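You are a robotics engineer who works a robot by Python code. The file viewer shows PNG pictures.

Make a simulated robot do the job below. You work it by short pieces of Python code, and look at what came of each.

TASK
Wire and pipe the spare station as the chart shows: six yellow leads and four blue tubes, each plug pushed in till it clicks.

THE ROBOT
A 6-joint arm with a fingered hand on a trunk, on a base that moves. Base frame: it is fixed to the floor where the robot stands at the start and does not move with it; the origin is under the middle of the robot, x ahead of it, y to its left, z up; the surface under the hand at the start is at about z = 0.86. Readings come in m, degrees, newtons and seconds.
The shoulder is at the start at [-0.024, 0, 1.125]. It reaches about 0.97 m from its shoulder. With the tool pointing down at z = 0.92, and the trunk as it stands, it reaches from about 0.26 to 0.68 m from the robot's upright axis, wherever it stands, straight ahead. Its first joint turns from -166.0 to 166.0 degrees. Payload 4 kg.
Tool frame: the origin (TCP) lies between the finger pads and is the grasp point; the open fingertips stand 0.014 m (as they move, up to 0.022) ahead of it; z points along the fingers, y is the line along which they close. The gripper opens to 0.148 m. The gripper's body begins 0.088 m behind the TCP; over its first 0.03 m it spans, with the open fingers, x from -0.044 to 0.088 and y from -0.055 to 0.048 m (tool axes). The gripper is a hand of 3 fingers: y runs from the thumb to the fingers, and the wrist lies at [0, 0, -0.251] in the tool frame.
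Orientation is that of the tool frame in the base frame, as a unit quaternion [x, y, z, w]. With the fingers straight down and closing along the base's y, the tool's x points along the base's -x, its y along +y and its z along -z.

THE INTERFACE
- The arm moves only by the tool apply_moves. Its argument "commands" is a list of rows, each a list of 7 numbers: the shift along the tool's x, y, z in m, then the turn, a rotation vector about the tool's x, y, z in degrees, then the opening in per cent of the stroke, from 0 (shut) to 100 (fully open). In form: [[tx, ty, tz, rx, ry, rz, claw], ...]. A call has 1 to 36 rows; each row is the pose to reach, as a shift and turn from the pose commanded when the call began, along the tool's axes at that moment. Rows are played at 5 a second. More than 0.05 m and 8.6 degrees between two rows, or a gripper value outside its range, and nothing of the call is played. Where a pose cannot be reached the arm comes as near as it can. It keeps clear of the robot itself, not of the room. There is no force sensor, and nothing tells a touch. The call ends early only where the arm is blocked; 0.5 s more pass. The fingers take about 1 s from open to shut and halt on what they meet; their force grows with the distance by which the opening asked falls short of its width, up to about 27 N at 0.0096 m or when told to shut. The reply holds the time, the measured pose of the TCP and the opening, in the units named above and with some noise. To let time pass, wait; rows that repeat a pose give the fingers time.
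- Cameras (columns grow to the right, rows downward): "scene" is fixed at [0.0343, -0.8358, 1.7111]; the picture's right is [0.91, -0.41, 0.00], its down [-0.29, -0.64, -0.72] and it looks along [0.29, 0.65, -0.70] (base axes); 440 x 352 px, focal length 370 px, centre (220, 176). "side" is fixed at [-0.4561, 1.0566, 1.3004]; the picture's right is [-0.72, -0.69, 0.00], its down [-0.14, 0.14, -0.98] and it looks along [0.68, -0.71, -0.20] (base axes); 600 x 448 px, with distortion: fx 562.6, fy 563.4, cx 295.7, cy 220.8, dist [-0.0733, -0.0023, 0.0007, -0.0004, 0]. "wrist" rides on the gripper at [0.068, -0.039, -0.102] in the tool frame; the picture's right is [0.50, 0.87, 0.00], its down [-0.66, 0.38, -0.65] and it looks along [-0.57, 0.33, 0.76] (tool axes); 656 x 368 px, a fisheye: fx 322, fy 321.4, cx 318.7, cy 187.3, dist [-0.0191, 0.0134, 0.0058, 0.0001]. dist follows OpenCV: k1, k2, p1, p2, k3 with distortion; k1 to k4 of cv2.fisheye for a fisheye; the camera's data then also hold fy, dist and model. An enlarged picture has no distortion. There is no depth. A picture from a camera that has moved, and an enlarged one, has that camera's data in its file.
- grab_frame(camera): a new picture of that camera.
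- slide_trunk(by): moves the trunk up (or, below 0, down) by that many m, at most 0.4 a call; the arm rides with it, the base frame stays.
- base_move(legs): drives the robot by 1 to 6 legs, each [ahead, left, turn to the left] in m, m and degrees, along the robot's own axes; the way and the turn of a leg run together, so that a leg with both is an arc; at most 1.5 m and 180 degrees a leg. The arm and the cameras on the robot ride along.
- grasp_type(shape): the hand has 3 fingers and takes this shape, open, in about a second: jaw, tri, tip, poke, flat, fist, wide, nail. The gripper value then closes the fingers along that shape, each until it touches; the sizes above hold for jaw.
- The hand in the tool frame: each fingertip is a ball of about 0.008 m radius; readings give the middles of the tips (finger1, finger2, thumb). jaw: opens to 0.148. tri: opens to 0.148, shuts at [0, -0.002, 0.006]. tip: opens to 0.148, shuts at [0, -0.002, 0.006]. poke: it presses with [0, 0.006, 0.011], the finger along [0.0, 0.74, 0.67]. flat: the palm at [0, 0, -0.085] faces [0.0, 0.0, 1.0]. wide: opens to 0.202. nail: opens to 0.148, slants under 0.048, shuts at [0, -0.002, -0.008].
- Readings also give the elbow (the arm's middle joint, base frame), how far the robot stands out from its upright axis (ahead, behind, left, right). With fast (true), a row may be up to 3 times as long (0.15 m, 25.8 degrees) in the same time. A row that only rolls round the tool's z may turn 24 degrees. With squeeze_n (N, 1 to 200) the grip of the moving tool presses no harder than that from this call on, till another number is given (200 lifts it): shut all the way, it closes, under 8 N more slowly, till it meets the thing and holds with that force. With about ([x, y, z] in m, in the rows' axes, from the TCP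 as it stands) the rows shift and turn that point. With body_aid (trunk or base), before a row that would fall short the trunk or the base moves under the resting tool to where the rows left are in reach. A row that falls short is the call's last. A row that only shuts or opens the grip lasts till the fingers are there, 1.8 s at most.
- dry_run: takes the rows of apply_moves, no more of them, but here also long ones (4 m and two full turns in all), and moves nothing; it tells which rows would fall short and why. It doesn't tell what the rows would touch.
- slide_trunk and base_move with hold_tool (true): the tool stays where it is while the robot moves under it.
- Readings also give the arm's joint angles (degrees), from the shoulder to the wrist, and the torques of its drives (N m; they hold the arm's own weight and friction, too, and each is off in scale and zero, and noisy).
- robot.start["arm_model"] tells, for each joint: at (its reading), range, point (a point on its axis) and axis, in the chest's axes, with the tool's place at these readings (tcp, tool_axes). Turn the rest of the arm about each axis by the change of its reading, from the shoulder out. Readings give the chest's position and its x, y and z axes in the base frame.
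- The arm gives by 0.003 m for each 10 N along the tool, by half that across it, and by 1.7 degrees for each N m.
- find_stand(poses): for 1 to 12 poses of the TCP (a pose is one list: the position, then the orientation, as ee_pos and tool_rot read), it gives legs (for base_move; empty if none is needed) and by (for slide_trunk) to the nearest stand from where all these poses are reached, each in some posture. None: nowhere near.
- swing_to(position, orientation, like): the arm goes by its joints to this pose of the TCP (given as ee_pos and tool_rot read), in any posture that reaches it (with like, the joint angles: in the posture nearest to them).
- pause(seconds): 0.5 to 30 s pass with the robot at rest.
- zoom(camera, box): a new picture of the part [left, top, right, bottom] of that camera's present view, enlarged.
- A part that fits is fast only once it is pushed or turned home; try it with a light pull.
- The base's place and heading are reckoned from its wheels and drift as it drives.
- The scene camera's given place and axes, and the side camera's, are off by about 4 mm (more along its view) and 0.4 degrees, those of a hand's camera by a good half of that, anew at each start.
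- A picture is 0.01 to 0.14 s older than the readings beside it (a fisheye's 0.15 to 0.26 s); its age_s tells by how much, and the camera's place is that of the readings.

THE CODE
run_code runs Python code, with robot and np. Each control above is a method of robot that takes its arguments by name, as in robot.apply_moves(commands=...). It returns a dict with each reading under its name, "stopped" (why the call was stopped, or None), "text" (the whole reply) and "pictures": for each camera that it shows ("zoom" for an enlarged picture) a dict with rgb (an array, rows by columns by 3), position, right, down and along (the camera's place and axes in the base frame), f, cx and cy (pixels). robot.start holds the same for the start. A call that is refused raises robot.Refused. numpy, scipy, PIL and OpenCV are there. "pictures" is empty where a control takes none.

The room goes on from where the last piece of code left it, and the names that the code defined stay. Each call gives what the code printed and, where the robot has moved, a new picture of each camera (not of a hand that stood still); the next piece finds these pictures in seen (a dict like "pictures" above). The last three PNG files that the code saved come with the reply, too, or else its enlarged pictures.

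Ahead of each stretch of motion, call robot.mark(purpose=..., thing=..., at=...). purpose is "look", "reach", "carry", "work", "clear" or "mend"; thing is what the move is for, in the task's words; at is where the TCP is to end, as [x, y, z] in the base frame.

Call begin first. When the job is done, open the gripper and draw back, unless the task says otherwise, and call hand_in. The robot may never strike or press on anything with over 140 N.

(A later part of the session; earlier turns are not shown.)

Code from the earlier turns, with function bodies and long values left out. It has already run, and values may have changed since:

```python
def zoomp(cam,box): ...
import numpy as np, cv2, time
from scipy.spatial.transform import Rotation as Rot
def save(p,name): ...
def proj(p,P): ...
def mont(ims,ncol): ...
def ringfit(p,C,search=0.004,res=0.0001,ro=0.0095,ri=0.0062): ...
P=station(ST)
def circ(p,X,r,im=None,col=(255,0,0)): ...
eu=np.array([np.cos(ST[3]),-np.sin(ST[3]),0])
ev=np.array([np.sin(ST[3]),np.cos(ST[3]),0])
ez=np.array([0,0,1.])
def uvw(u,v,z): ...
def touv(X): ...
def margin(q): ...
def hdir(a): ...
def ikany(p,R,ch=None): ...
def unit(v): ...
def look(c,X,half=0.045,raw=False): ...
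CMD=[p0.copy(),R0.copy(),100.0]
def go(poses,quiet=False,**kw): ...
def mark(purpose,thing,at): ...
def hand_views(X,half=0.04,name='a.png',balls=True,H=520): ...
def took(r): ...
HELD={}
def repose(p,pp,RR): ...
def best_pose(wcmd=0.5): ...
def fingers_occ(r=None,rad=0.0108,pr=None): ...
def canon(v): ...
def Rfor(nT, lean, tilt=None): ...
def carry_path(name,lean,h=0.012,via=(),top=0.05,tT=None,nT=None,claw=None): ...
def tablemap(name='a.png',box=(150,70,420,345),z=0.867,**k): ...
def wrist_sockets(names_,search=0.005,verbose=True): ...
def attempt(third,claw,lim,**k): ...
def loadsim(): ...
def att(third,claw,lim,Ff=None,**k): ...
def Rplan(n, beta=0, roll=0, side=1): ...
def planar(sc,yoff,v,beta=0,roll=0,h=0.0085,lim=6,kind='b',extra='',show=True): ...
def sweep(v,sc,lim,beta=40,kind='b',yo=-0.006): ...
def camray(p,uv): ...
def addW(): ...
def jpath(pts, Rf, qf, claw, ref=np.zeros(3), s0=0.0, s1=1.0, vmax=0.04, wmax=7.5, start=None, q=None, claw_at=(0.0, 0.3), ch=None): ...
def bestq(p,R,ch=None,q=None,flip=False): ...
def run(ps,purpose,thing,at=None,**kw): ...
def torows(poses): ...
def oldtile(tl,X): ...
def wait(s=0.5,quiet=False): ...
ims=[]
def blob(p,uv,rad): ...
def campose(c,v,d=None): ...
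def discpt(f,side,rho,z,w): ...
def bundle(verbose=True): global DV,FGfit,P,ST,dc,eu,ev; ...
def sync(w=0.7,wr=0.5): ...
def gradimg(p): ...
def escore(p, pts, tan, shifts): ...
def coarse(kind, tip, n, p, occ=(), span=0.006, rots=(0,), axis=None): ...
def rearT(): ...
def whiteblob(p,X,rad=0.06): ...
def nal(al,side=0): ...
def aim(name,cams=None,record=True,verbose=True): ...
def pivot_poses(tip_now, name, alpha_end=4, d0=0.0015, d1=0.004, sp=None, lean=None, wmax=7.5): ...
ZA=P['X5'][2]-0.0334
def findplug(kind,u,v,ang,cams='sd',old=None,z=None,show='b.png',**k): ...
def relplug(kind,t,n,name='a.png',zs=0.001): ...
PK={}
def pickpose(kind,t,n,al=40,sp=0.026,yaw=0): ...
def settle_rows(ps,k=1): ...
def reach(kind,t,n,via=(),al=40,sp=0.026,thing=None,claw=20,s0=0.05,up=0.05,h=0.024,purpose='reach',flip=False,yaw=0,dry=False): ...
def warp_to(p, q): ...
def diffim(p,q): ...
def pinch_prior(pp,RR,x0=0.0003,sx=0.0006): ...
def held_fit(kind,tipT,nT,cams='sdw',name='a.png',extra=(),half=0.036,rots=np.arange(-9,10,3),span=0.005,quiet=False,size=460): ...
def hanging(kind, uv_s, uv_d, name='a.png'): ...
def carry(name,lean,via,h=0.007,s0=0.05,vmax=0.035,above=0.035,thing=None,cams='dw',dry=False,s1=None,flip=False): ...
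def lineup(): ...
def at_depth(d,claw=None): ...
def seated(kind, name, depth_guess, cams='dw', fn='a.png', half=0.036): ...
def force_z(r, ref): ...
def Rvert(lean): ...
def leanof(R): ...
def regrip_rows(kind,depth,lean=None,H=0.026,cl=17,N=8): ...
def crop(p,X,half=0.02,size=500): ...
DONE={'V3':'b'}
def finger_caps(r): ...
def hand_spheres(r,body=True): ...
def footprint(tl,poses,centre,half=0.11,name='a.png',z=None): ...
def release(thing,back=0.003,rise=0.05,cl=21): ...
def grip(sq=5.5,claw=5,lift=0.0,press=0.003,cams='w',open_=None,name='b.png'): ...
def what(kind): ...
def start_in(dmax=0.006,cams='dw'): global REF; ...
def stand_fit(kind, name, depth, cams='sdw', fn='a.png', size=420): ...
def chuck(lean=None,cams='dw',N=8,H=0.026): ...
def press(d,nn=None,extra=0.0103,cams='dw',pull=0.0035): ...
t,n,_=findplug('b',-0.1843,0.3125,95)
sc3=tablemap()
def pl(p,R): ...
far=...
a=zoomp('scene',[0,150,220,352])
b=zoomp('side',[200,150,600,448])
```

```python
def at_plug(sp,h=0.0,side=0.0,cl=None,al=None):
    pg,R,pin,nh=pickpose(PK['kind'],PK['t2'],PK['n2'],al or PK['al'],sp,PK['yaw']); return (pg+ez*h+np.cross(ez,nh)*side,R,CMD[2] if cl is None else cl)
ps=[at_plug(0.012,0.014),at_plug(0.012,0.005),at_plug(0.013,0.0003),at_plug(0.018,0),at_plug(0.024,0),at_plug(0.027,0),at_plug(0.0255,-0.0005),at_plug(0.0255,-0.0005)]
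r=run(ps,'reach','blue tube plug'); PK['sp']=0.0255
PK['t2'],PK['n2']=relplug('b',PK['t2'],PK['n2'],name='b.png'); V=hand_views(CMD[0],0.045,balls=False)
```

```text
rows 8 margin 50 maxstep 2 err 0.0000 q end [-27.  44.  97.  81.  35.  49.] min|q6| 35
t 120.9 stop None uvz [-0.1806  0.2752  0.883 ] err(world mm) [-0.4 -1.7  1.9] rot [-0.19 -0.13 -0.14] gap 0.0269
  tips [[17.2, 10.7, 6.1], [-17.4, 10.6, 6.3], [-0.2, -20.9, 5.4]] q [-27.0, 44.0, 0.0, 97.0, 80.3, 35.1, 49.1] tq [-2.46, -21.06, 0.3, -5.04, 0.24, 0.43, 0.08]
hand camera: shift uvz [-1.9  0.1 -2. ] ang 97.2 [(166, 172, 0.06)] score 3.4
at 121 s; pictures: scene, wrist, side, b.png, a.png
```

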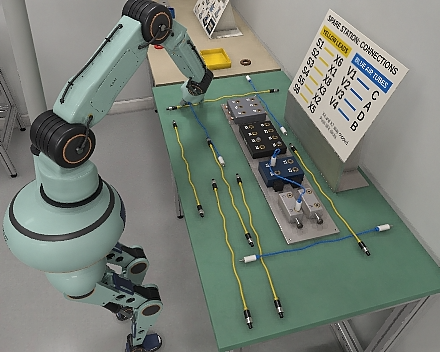

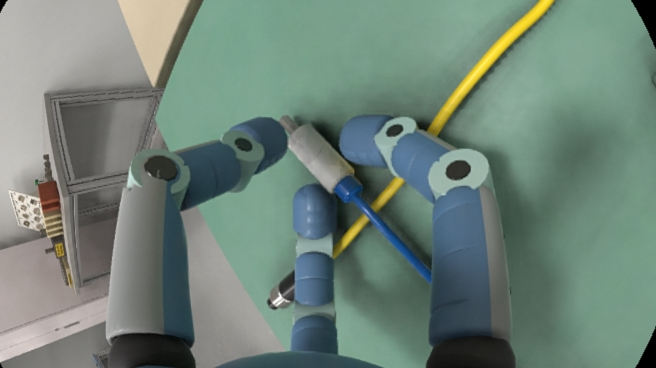

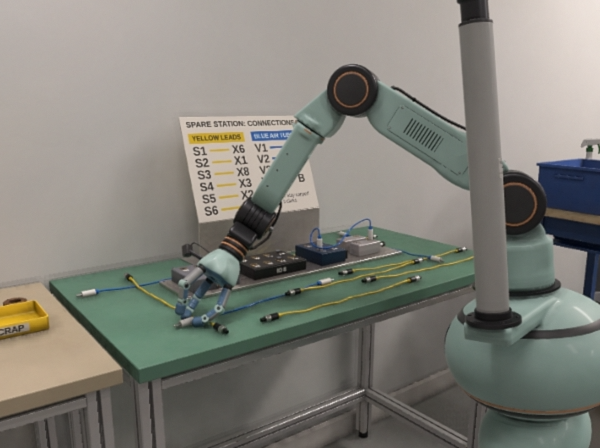

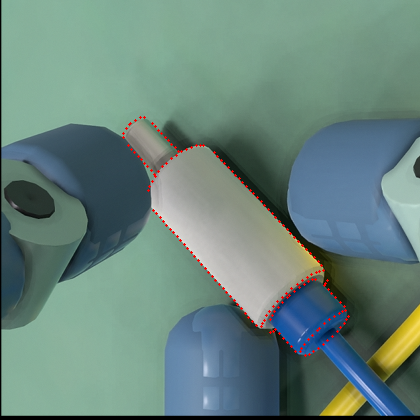

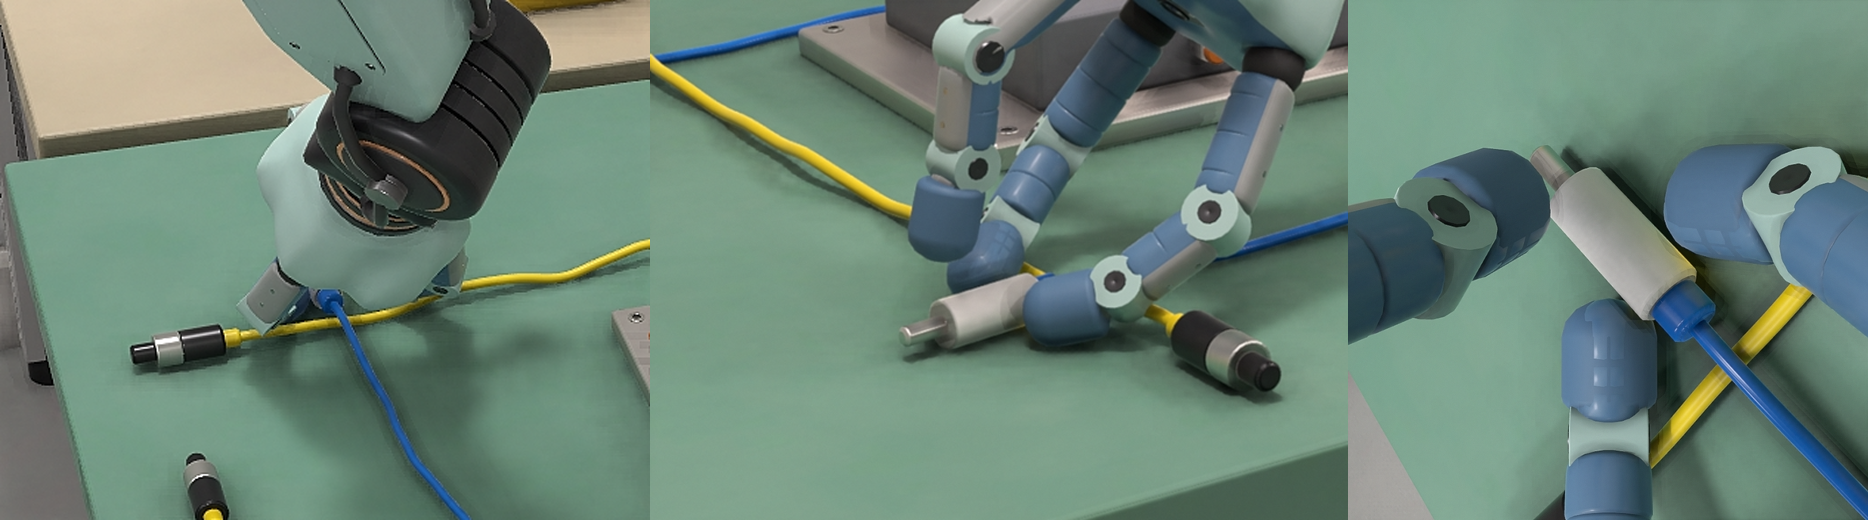

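```python
import inspect
import types
names=[k for k,v in globals().items() if isinstance(v,types.FunctionType)]
print(' '.join(names))
X=PK['t2']-PK['n2']*0.025
save(mont([crop(look(c,X,0.07),X,0.07,600) for c in 'sdw'],3),'a.png')
```

```text
save zoomp camR proj ray onz tri ortho grid tiles mont rect least_squares ringfit adj strip unpack res station axisview pose circ uvw touv smap orth chest rodr fk ik margin qof toolR hdir slerpR ikany unit perp segdist contour edges fitplug overlay look findplug torows path check report took go mark intool onplane hand_views wristcam fingers_occ held_fit fitplug2 repose best_pose canon Rfor carry_path tablemap wrist_sockets attempt loadsim att Rplan planar sweep camray addW bundle jpath bestq run oldtile relplug wait blob campose discpt f sync gradimg escore coarse rearT whiteblob nal aim pivot_poses pickpose settle_rows reach grip warp_to diffim pinch_prior hanging carry lineup at_depth seated force_z Rvert leanof regrip_rows crop finger_caps hand_spheres footprint release what start_in stand_fit chuck press pl at_plug
at 121 s; pictures: a.png
```

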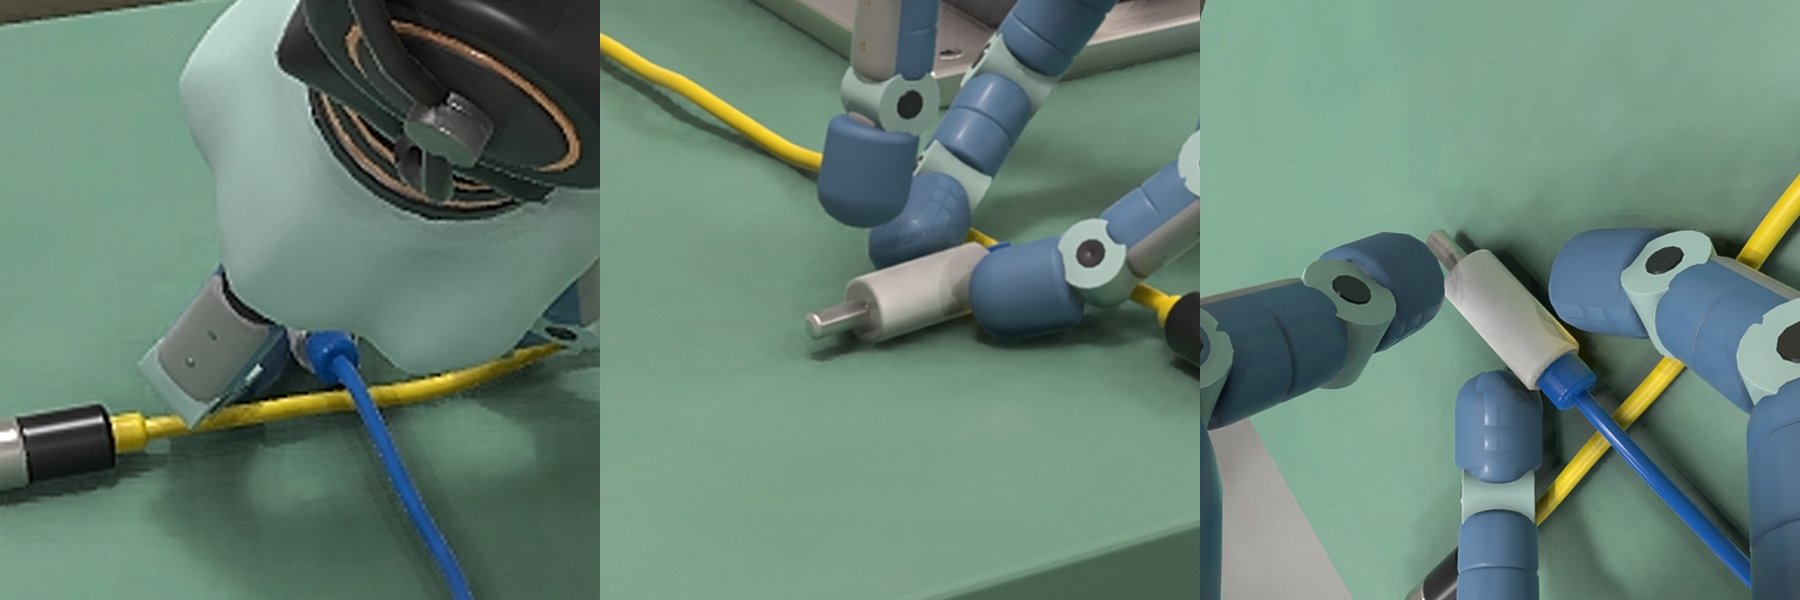

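```python
def grip(sq=5.5,claw=5,lift=0.0,press=0.003,cams='w',open_=None,name='b.png',hs=(0.015,0.007,0.002)):
    kind=PK['kind']; t=PK['t2']; n=PK['n2']; pg,R,pin,nh=pickpose(kind,t,n,PK['al'],PK['sp'],PK['yaw']); op=CMD[2] if open_ is None else open_
    ps=[(pg+ez*h,R,op) for h in hs]+[(pg-ez*0.0005,R,op),(pg-ez*(press-0.0005),R,claw),(pg-ez*press,R,claw),(pg-ez*press,R,claw)]
    r=run(ps,PK['purpose'],PK['thing'],squeeze_n=sq)
    if r is None: return
    tT=R.T@(t-pg+ez*0.001); nT=R.T@n
    if lift:
        mark('carry',PK['thing'],pg+ez*lift); r=go([(pg+ez*lift*k,R,claw) for k in (0.05,0.35,0.7,0.95,1.0)])
    return held_fit(kind,tT,nT,cams=cams,name=name)
print((at_plug(0.0255)[0]-CMD[0])*1000)
tT,nT=grip(lift=0.02,hs=())
```

```text
[-1.93967919  0.37196857 -1.46429302]
rows 4 margin 51 maxstep 1 err 0.0000 q end [-27.  45.  96.  80.  36.  48.] min|q6| 36
t 122.2 stop None uvz [-0.1819  0.2765  0.8764] err(world mm) [ 0.5 -0.5 -0.3] rot [-0.18  0.01 -0.13] gap 0.0143
  tips [[14.3, 6.0, 4.7], [-13.3, 4.1, 6.5], [-0.2, -11.2, 3.4]] q [-27.0, 44.9, 0.0, 96.4, 79.7, 35.6, 48.7] tq [-2.14, -20.97, -0.04, -5.27, 0.45, 0.58, 0.0]
t 123.7 stop None uvz [-0.1831  0.2774  0.9003] err(world mm) [-0.5  0.5  0.6] rot [-0.19 -0.1  -0.18] gap 0.0139
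  tips [[14.3, 6.0, 4.7], [-12.6, 4.1, 4.7], [-0.1, -9.6, 4.1]] q [-27.3, 42.1, 0.0, 97.1, 77.1, 35.8, 52.2] tq [-1.03, -20.85, 0.13, -5.12, 0.39, 0.53, -0.02]
tip [  1.6 -20.7  34.3] alpha 43.9 side 1.8 tilt 88.8 sp 27.0 off [ 0.4 -0.8 -0.8] [(116, 119, 0.05)] score [2.9] shifts [[0.0, -0.0, 0.0]]
at 124 s; pictures: scene, wrist, side, b.png
```

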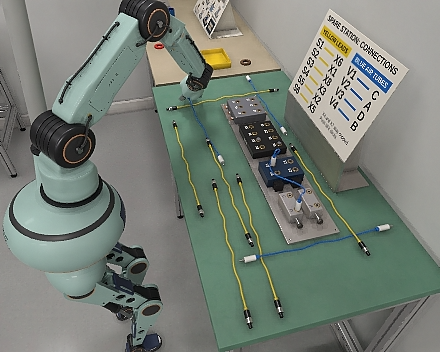

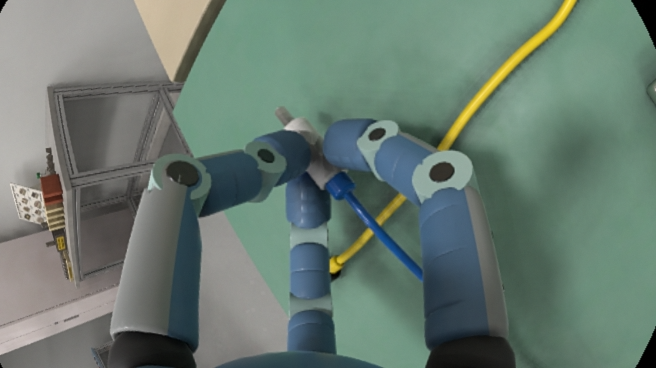

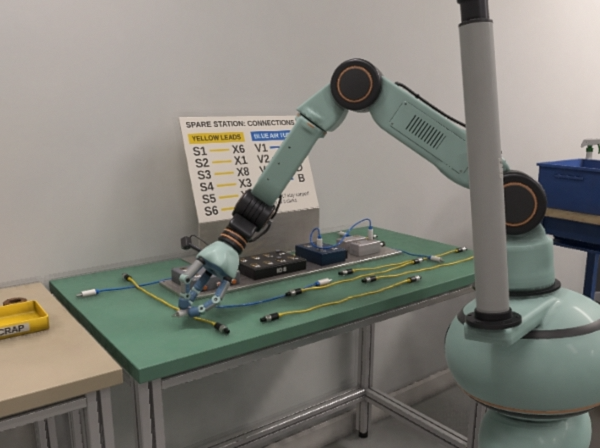

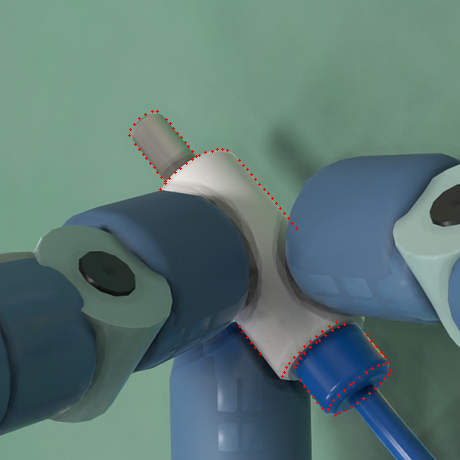

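```python
X=uvw(0.01,-0.31,0.92)
save(mont([crop(look(c,X,0.17),X,0.17,900) for c in 'sd'],2),'a.png')
```

```text
at 124 s; pictures: a.png
```

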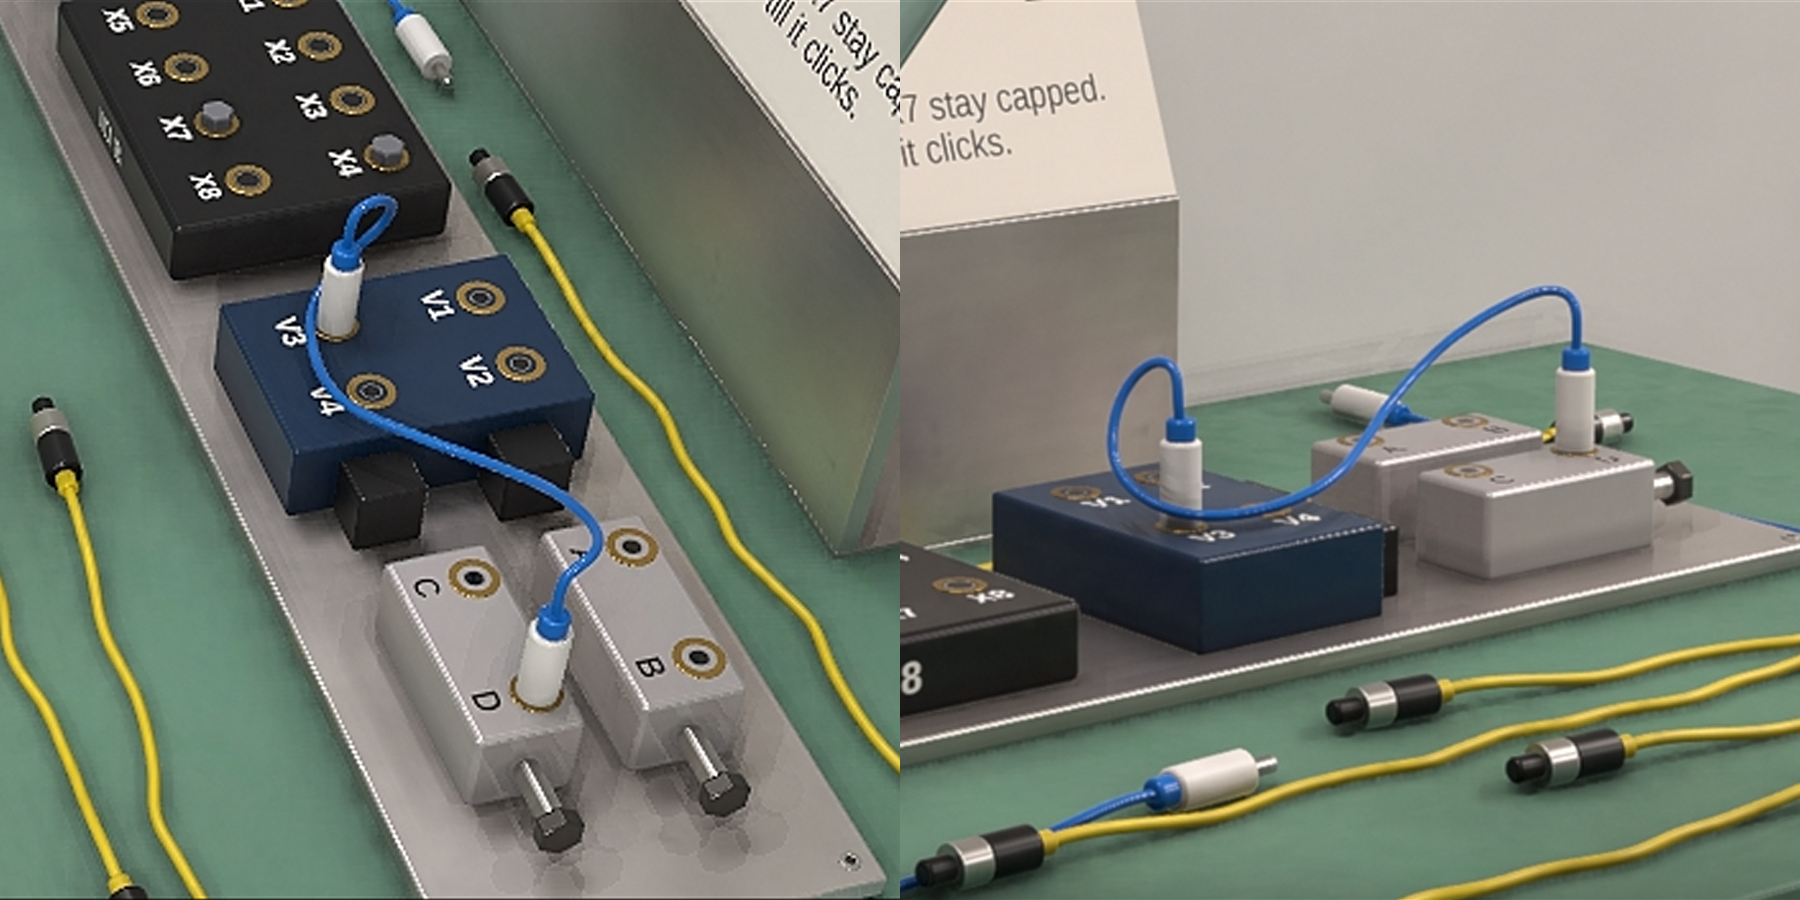

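```python
def preview(ps,every=3):
    tT,nT=HELD['tip'],HELD['n']
    for i,(p,R,c) in enumerate(ps):
        if i%every and i!=len(ps)-1: continue
        n=R@nT; Sx=hand_spheres(0.008+0.074*c/100); X=p+Sx[:,:3]@R.T; low=(X[:,2]-Sx[:,3]).min(); cam=touv(p+R@np.array([0.073,-0.042,-0.11])); zz=-R[:,2]
        print(i,'tip',touv(p+R@tT).round(3),'nose az %.0f pitch %.0f'%(np.degrees(np.arctan2(n@ev,n@eu)),np.degrees(np.arcsin(n[2]))),'hand lean %.0f/%.0f'%(np.degrees(np.arctan2(zz@ev,zz@eu))%360,np.degrees(np.arccos(zz[2]))),'low %.3f'%low,'cam',cam.round(3))
via=[uvw(-0.178,0.245,0.96),uvw(-0.12,0.03,1.06),uvw(-0.03,-0.2,1.04)]
ps=carry('V4',240,via,s0=0.06,dry=True); preview(ps)
print(robot.start['arm_model'])
```

```text
q [  32.   36.   99.   67.   53. -130.]
rows 25 margin 29 maxstep 10 err 0.0000 q end [  32.   36.   99.   67.   53. -130.] min|q6| 37
0 tip [-0.186  0.314  0.907] nose az 95 pitch -1 hand lean 277/45 low 0.898 cam [-0.104  0.237  1.024]
3 tip [-0.186  0.271  0.986] nose az 105 pitch -2 hand lean 273/45 low 0.976 cam [-0.123  0.204  1.12 ]
6 tip [-0.175  0.187  1.026] nose az 116 pitch -9 hand lean 267/45 low 1.015 cam [-0.143  0.13   1.175]
9 tip [-0.158  0.101  1.04 ] nose az 125 pitch -20 hand lean 261/45 low 1.034 cam [-0.162  0.052  1.194]
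12 tip [-0.137  0.024  1.03 ] nose az 132 pitch -34 hand lean 256/45 low 1.034 cam [-0.179 -0.019  1.18 ]
15 tip [-0.105 -0.058  1.015] nose az 137 pitch -50 hand lean 250/44 low 1.027 cam [-0.182 -0.101  1.152]
18 tip [-0.065 -0.144  0.998] nose az 141 pitch -67 hand lean 244/44 low 1.013 cam [-0.168 -0.191  1.115]
21 tip [-0.018 -0.229  0.972] nose az 145 pitch -85 hand lean 238/44 low 0.987 cam [-0.139 -0.285  1.065]
24 tip [-0.    -0.26   0.914] nose az -121 pitch -90 hand lean 236/44 low 0.929 cam [-0.124 -0.319  1.   ]
{'at': [1.99, 3.15, 0.0, 105.24, 0.29, 64.0, -92.1], 'range': [[-164.0, 164.0], [-84.0, 118.0], [0.0, 0.0], [2.0, 147.0], [-164.0, 164.0], [-115.0, 115.0], [-172.0, 172.0]], 'point': [[0.03, 0.0, -0.1675], [0.03, 0.0, 0.0], [0.0362, -0.0002, 0.1122], [0.0885, -0.002, 0.3717], [0.2053, -0.0061, 0.3729], [0.4282, -0.0138, 0.2988], [0.4375, -0.0138, 0.2294]], 'axis': [[0.0, 0.0, -1.0], [0.0347, 0.9994, 0.0], [0.0, 0.0, 0.0], [0.0347, 0.9994, 0.0], [0.9484, -0.033, -0.3155], [0.0363, 0.9993, 0.0048], [0.1324, 0.0, -0.9912]], 'slides': [False, False, False, False, False, False, False], 'tcp': [0.4614, -0.0139, 0.0503], 'tool_axes': [[-0.9912, 0.0, -0.1324], [0.0, 1.0, -0.0001], [0.1324, 0.0, -0.9912]]}
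at 124 s; pictures: none, as the robot has not moved
```

```python
r=carry('V4',240,via,s0=0.06,cams='dw')
```

```text
q [  32.   36.   99.   67.   53. -130.]
rows 25 margin 29 maxstep 10 err 0.0000 q end [  32.   36.   99.   67.   53. -130.] min|q6| 37
t 129.3 stop None uvz [-0.0062 -0.2677  0.9528] err(world mm) [-1.8  0.4  0.2] rot [0.39 0.08 0.17] gap 0.0131
  tips [[13.2, 4.0, 4.3], [-11.8, 3.3, 6.5], [-0.1, -9.6, 4.1]] q [31.7, 35.7, 0.0, 98.8, 66.4, 53.0, -130.3] tq [0.58, -19.79, 0.04, -5.4, 0.58, 0.49, 0.05]
tip [  2.4 -20.3  34.9] alpha 42.3 side 2.4 tilt 1.9 sp 27.2 off [ 0.7 -1.1 -1. ] [(113, 113, 0.02), (106, 108, 0.05)] score [4.0, 3.8] shifts [[-0.5, -0.4, 0.1], [-0.0, 0.0, 0.0]]
[('d', 0.08, [0.1, 0.0, 0.3], [-1.6, 1.0, 6.7]), ('w', 0.27, [0.5, -0.0, 0.7], [-1.6, 1.5, 6.2])]
tip - socket (u,v,z mm) [-1.56  0.91  6.97] sd [0.69 0.76 0.49]
at 130 s; pictures: scene, wrist, side, a.png
```

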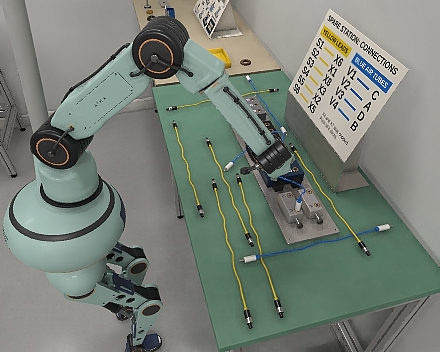

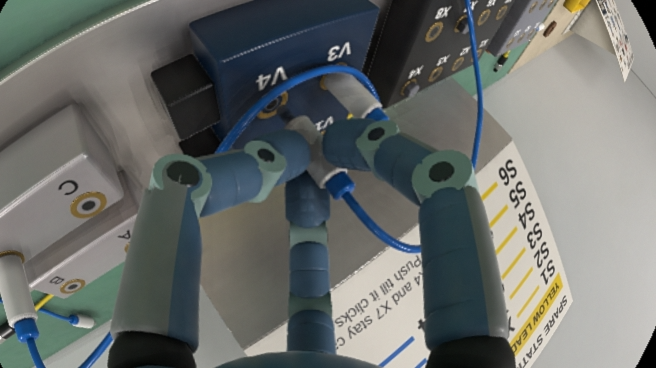

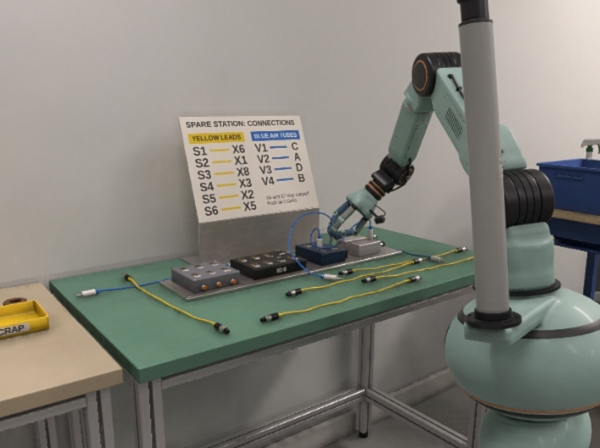

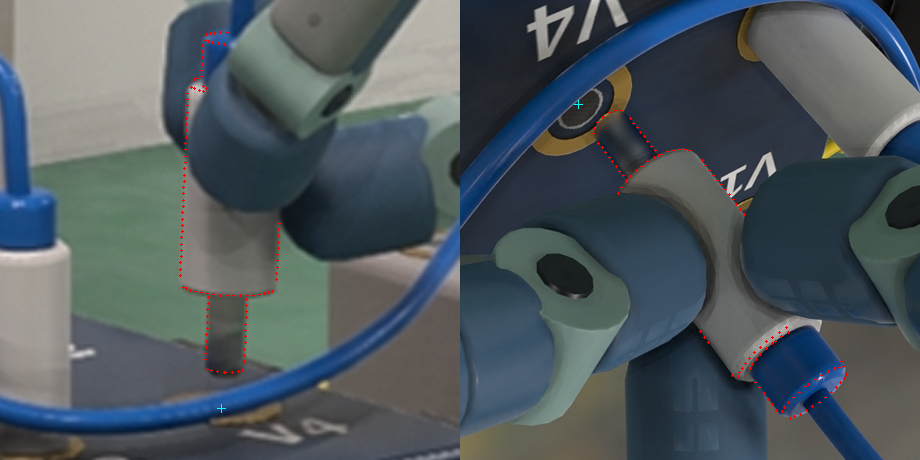

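```python
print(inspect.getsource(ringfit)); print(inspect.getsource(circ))
ims=[]
for c in 'dw':
    p=HELD['pics'][c]; q=dict(p); im=p['rgb'].copy()
    X=P['V4']; size=800; half=0.016
    im=crop(p,X,half,size); cc=proj(p,X); k=size/(2*half/(np.linalg.norm(X-p['position'])/p['f']))
    for rad in (0.003,0.0055,0.009):
        for a in np.radians(np.arange(0,360,10)):
            uv=(proj(p,X+rad*np.array([np.cos(a),np.sin(a),0]))-cc)*k+size/2; cv2.circle(im,(int(uv[0]),int(uv[1])),1,(255,0,0),-1)
    ims.append(im)
save(mont(ims,2),'a.png')
```

```text
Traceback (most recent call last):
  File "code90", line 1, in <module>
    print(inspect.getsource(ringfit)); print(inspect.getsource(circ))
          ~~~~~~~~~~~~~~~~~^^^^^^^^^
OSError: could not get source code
at 130 s; pictures: none, as the robot has not moved
```

```python
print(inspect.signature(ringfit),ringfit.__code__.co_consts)
def ringview(name,pics,size=800,half=0.016,rads=(0.003,0.0055,0.009),sh=None,fn='a.png'):
    ims=[]
    for c,p in pics.items():
        X=P[name]+(0 if sh is None else sh.get(c,0))
        im=crop(p,X,half,size); cc=proj(p,X); k=size/(2*half/(np.linalg.norm(X-p['position'])/p['f']))
        for rad in rads:
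            for a in np.radians(np.arange(0,360,10)):
                uv=(proj(p,X+rad*np.array([np.cos(a),np.sin(a),0]))-cc)*k+size/2; cv2.circle(im,(int(uv[0]),int(uv[1])),1,(255,0,0),-1)
        ims.append(im)
    save(mont(ims,len(ims)),fn)
ringview('V4',HELD['pics'])
```

```text
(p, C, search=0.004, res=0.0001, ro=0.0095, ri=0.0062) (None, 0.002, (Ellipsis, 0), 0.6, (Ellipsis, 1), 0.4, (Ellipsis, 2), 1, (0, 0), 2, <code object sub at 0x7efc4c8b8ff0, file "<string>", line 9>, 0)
at 130 s; pictures: a.png
```

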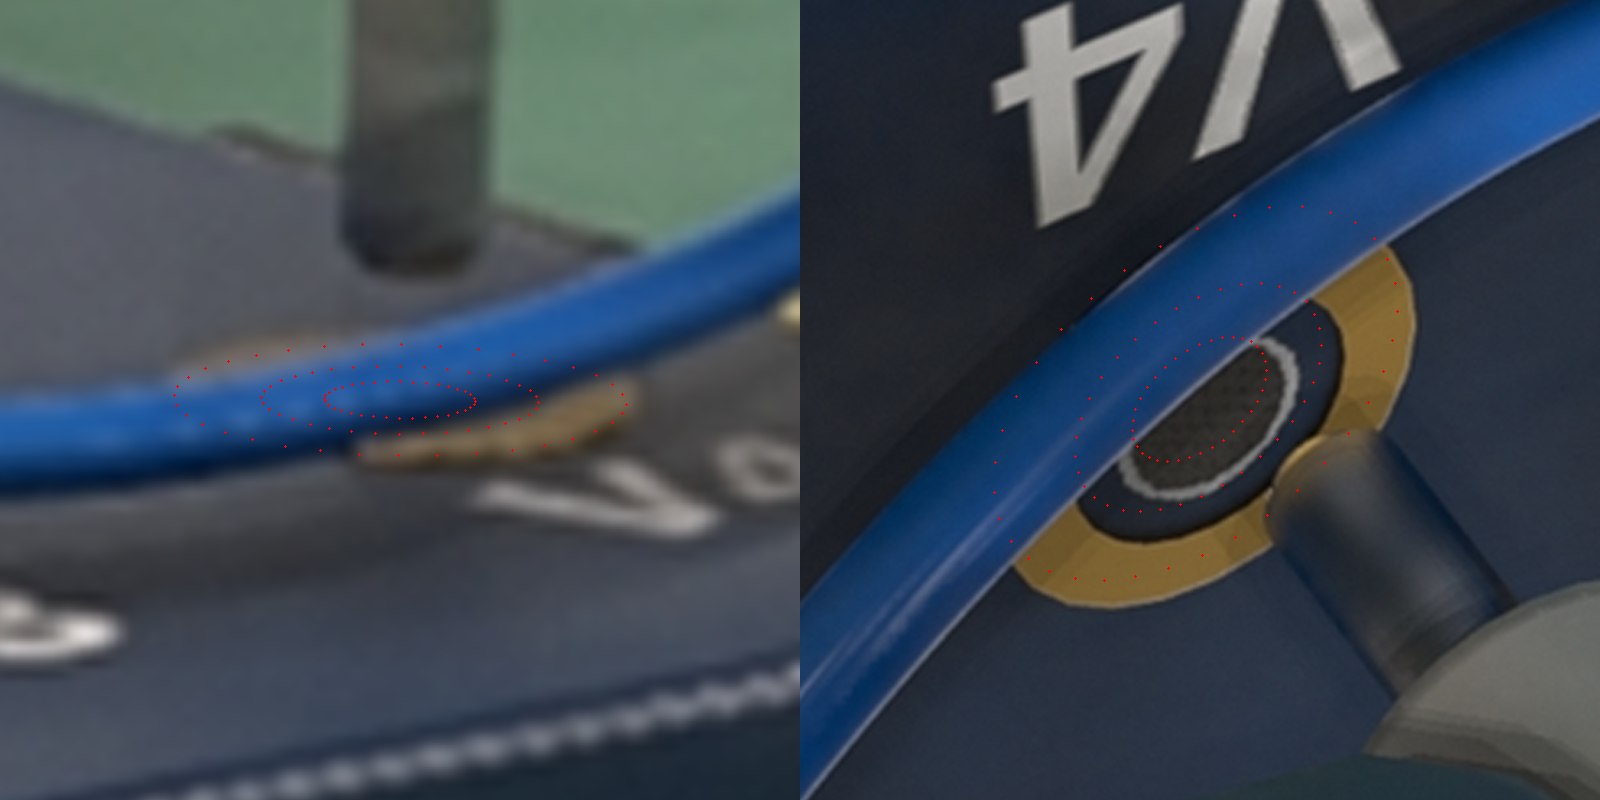

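```python
def aim(name,cams=None,record=True,verbose=True,thr=0.2):
    A=np.zeros((3,3)); b=np.zeros(3); out=[]
    for c in (cams or HELD['pics']):
        p=HELD['pics'][c]; guess=P[name]
        Cc,scv=ringfit(p,guess,search=0.004); o=p['position']; d=unit(Cc-o); Cs=o+d*((P[name]-o)@d); e=HELD['tw']+HELD['sh'][c]-Cs
        out.append((c,round(scv,2),((Cs-P[name])*1000).round(1).tolist(),(e*1000).round(1).tolist())); off=np.linalg.norm(Cs-P[name])
        if scv>=0.6: sp=0.00015
        elif scv>=thr and off<(0.002 if c=='w' else 0.0008): sp=0.0003
        else: Cs=P[name]; e=HELD['tw']+HELD['sh'][c]-Cs; sp=0.0004 if c!='w' else 0.001
        M=(np.eye(3)-np.outer(d,d))/sp**2+np.outer(d,d)/(0.001 if c=='w' else 0.003)**2; A+=M; b+=M@e
    e=np.linalg.solve(A,b)
    if verbose: print(out); print('tip - socket (u,v,z mm)',np.round([e@eu*1000,e@ev*1000,e[2]*1000],2),'sd',(np.sqrt(np.diag(np.linalg.inv(A)))*1000).round(2))
    return e
HELD['e']=aim('V4')
e=start_in()
```

```text
[('d', 0.08, [0.1, 0.0, 0.3], [-1.6, 1.0, 6.7]), ('w', 0.27, [0.5, -0.0, 0.7], [-1.6, 1.5, 6.2])]
tip - socket (u,v,z mm) [-2.11  1.07  6.71] sd [0.4  0.27 0.31]
rows 7 margin 41 maxstep 2 err 0.0000 q end [  31.   36.   99.   66.   50. -131.] min|q6| 50
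t 132.1 stop None uvz [-0.0044 -0.2689  0.942 ] err(world mm) [-2.1 -1.1  1.8] rot [-0.12 -0.12  0.03] gap 0.0126
  tips [[14.2, 5.3, 5.0], [-12.5, 3.7, 5.8], [0.8, -10.0, 3.9]] q [30.8, 36.4, 0.0, 98.7, 66.1, 50.5, -130.7] tq [0.88, -18.79, 0.09, -4.45, 0.14, 0.09, 0.05]
force [0.4 0.5 2.9]
tip [  3.4 -20.3  33.9] alpha 43.9 side 3.7 tilt 2.0 sp 26.6 off [ 0.8 -0.7 -0.7] [(110, 113, 0.1), (115, 121, 0.06)] score [3.9, 2.3] shifts [[0.8, 0.2, 1.1], [-0.0, 0.0, 0.0]]
[('d', 0.05, [0.2, 0.1, 0.1], [-0.1, -0.4, -3.5]), ('w', 0.19, [0.5, 3.0, 2.2], [-1.1, -3.4, -6.7])]
tip - socket (u,v,z mm) [ 0.06 -0.25 -3.54] sd [0.66 0.75 0.43]
at 132 s; pictures: scene, wrist, side, a.png
```

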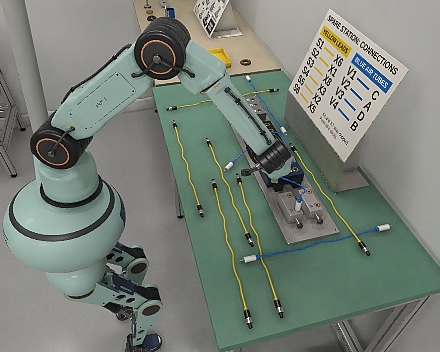

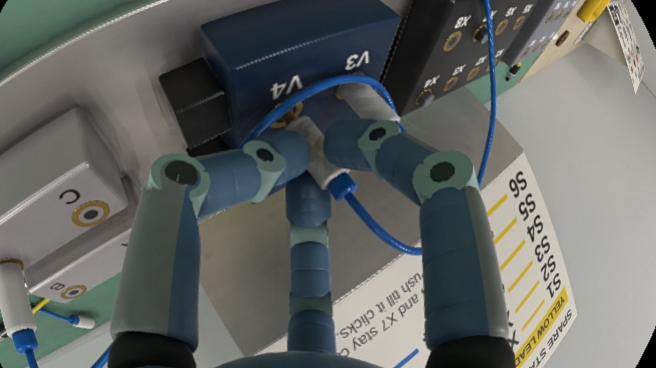

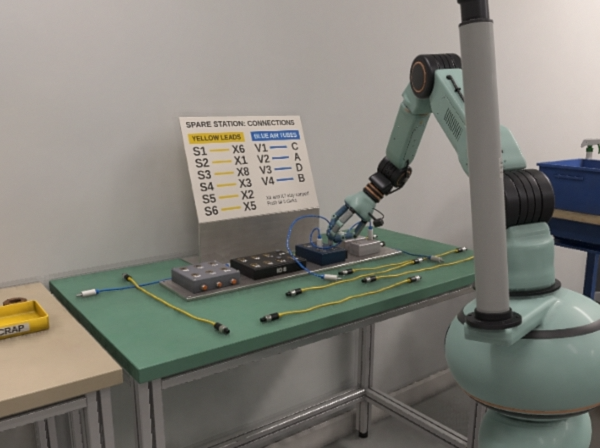

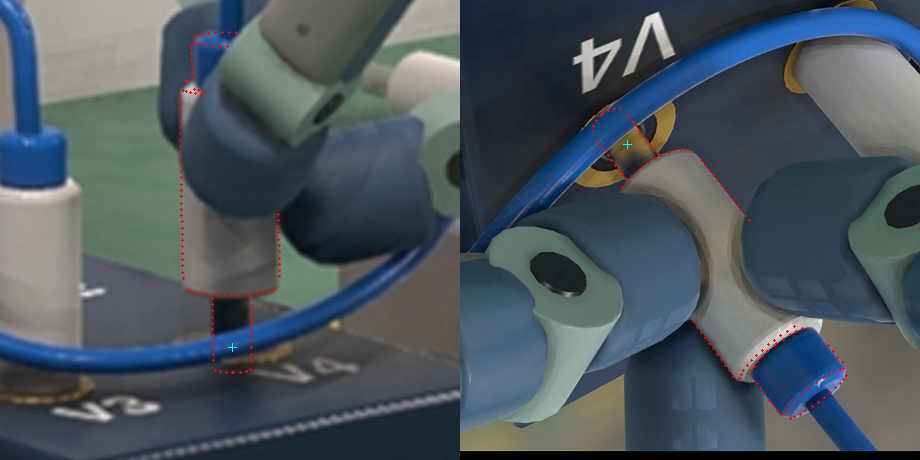

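```python
d,nn=chuck(240)
```

```text
g0 [0.6 6.9 5. ]
rows 9 margin 41 maxstep 11 err 0.0000 q end [ 14.  37.  81.   2.  55. -66.] min|q6| 44
t 134.9 stop None uvz [ 0.0012 -0.2588  0.9474] err(world mm) [-0.   1.2 -0. ] rot [ 0.18  0.18 -0.06] gap 0.0262
  tips [[18.3, 10.4, 5.2], [-17.7, 9.8, 6.1], [-0.6, -19.4, 6.1]] q [14.0, 36.8, 0.0, 81.1, 2.3, 54.8, -65.9] tq [0.49, -21.25, -0.08, -6.32, 0.01, 0.04, 0.07]
t 136.4 stop None uvz [ 0.0022 -0.2583  0.948 ] err(world mm) [1.1 1.5 0.6] rot [ 0.25  0.03 -0.06] gap 0.0121
  tips [[12.2, 6.0, 4.9], [-10.4, 6.5, 4.9], [0.7, -9.8, 3.8]] q [14.0, 36.8, 0.0, 81.2, 2.4, 54.7, -66.0] tq [0.19, -22.51, 0.01, -6.84, 0.02, 0.08, 0.03]
depth 2.15 top leans (u,v deg) [2.  2.4] [(83, 85, 0.1), (71, 79, 0.06)] [[0.0, 0.0, 0.0], [0.4, 0.6, -0.3]]
at 136 s; pictures: scene, wrist, side, a.png
```

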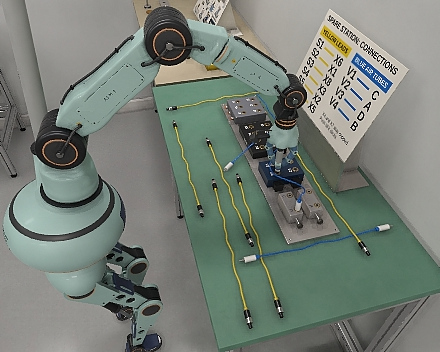

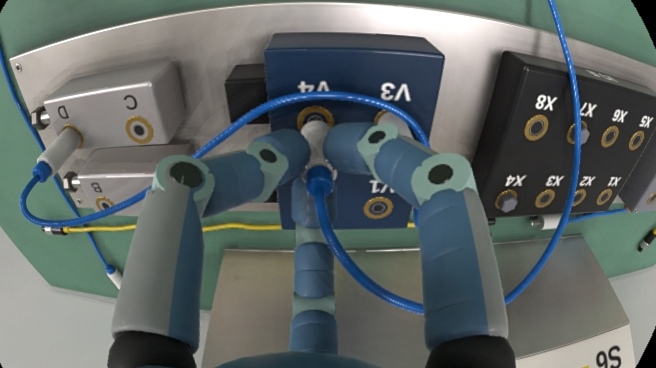

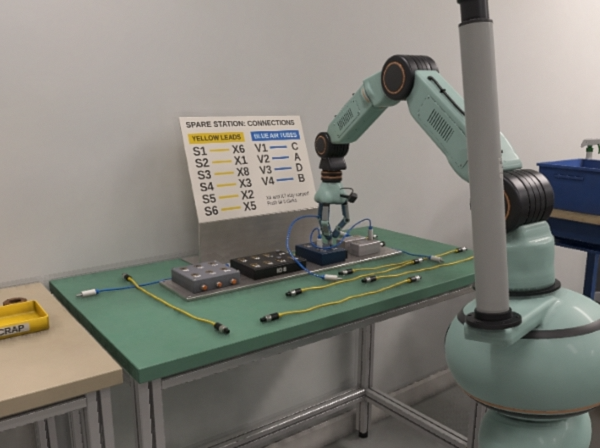

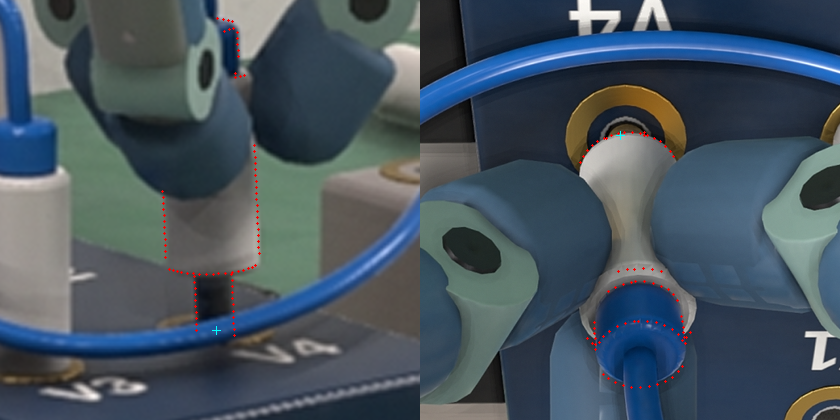

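```python
res_=press(d,nn,cams='sdw')
```

```text
t 137.9 stop None uvz [ 5.000e-04 -2.618e-01  9.355e-01] err(world mm) [-0.3 -1.   9.5] rot [ 0.14 -0.29  0.04] gap 0.014
  tips [[12.0, 5.6, 4.7], [-9.9, 6.0, 4.3], [0.7, -9.8, 3.8]] q [14.1, 37.8, 0.0, 81.8, 2.5, 52.8, -66.2] tq [-0.17, -10.19, 0.27, -0.38, 0.14, -0.23, -0.02]
push force [-1.1 -0.3 19.9] hand moved 12.5
depth 13.07 top leans (u,v deg) [0.6 0.8] [(63, 64, 0.1), (81, 93, 0.12)] [[-0.0, 0.0, 0.0], [0.0, 0.0, 0.0], [-1.7, 0.3, -1.4]]
t 139.8 stop None uvz [ 0.     -0.2609  0.9384] err(world mm) [-0.6  0.  -1.1] rot [ 0.11 -0.04 -0.06] gap 0.0134
  tips [[12.0, 5.6, 4.7], [-11.3, 6.1, 5.5], [0.7, -9.8, 3.8]] q [14.1, 37.3, 0.0, 81.9, 2.4, 53.4, -66.2] tq [0.21, -27.27, 0.04, -9.35, -0.02, 0.24, 0.08]
pull force [  0.6  -0.4 -10.7]
depth 12.27 top leans (u,v deg) [1.7 0.9] [(27, 28, 0.04), (59, 61, 0.05), (72, 76, 0.11)] [[-0.0, 0.0, -0.0], [0.0, 0.0, 0.0], [-0.6, 0.5, -0.1]]
at 140 s; pictures: scene, wrist, side, a.png
```

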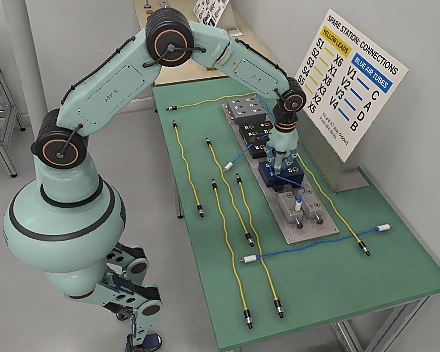

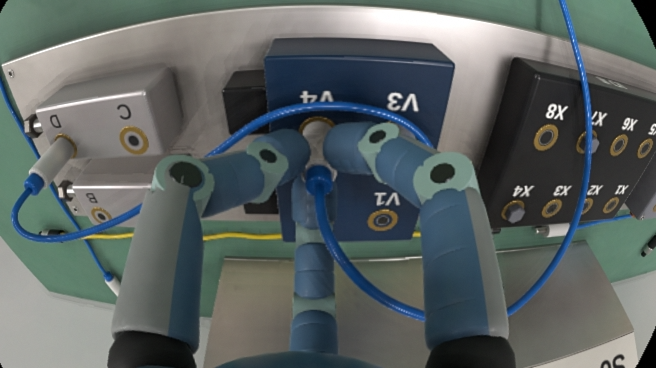

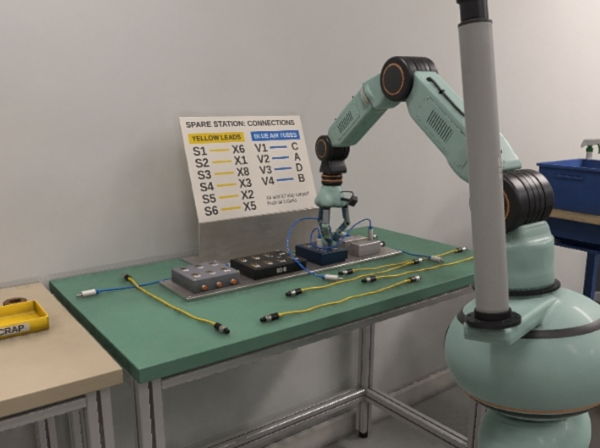

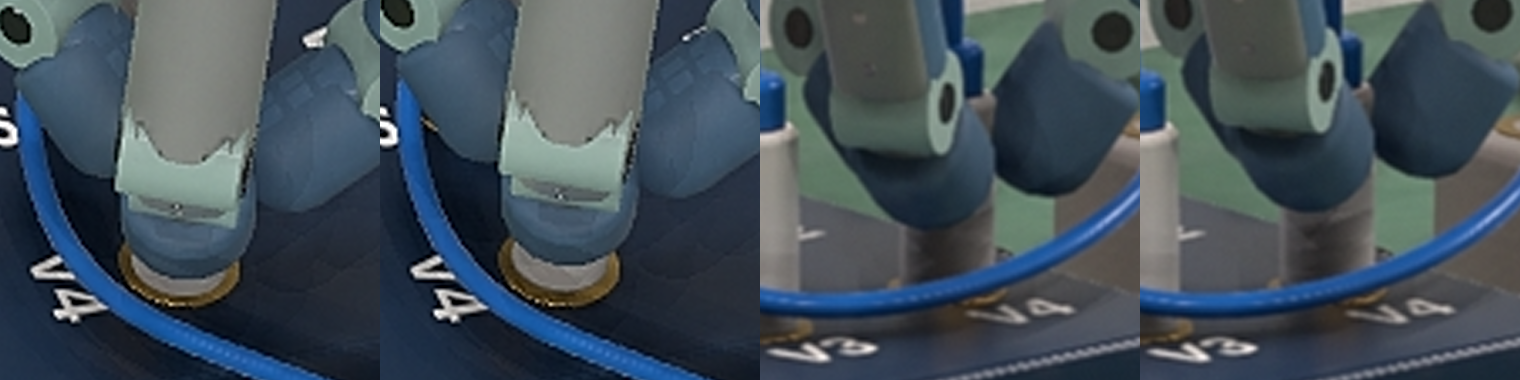

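```python
DONE['V4']='b'
sc4=tablemap('a.png',ur=(-0.33,0.30),vr=(-0.72,0.44))
X=uvw(-0.12,-0.12,0.88)
save(mont([crop(look(c,X,0.12),X,0.12,800) for c in 'sd'],2),'b.png')
```

```text
at 140 s; pictures: a.png, b.png
```

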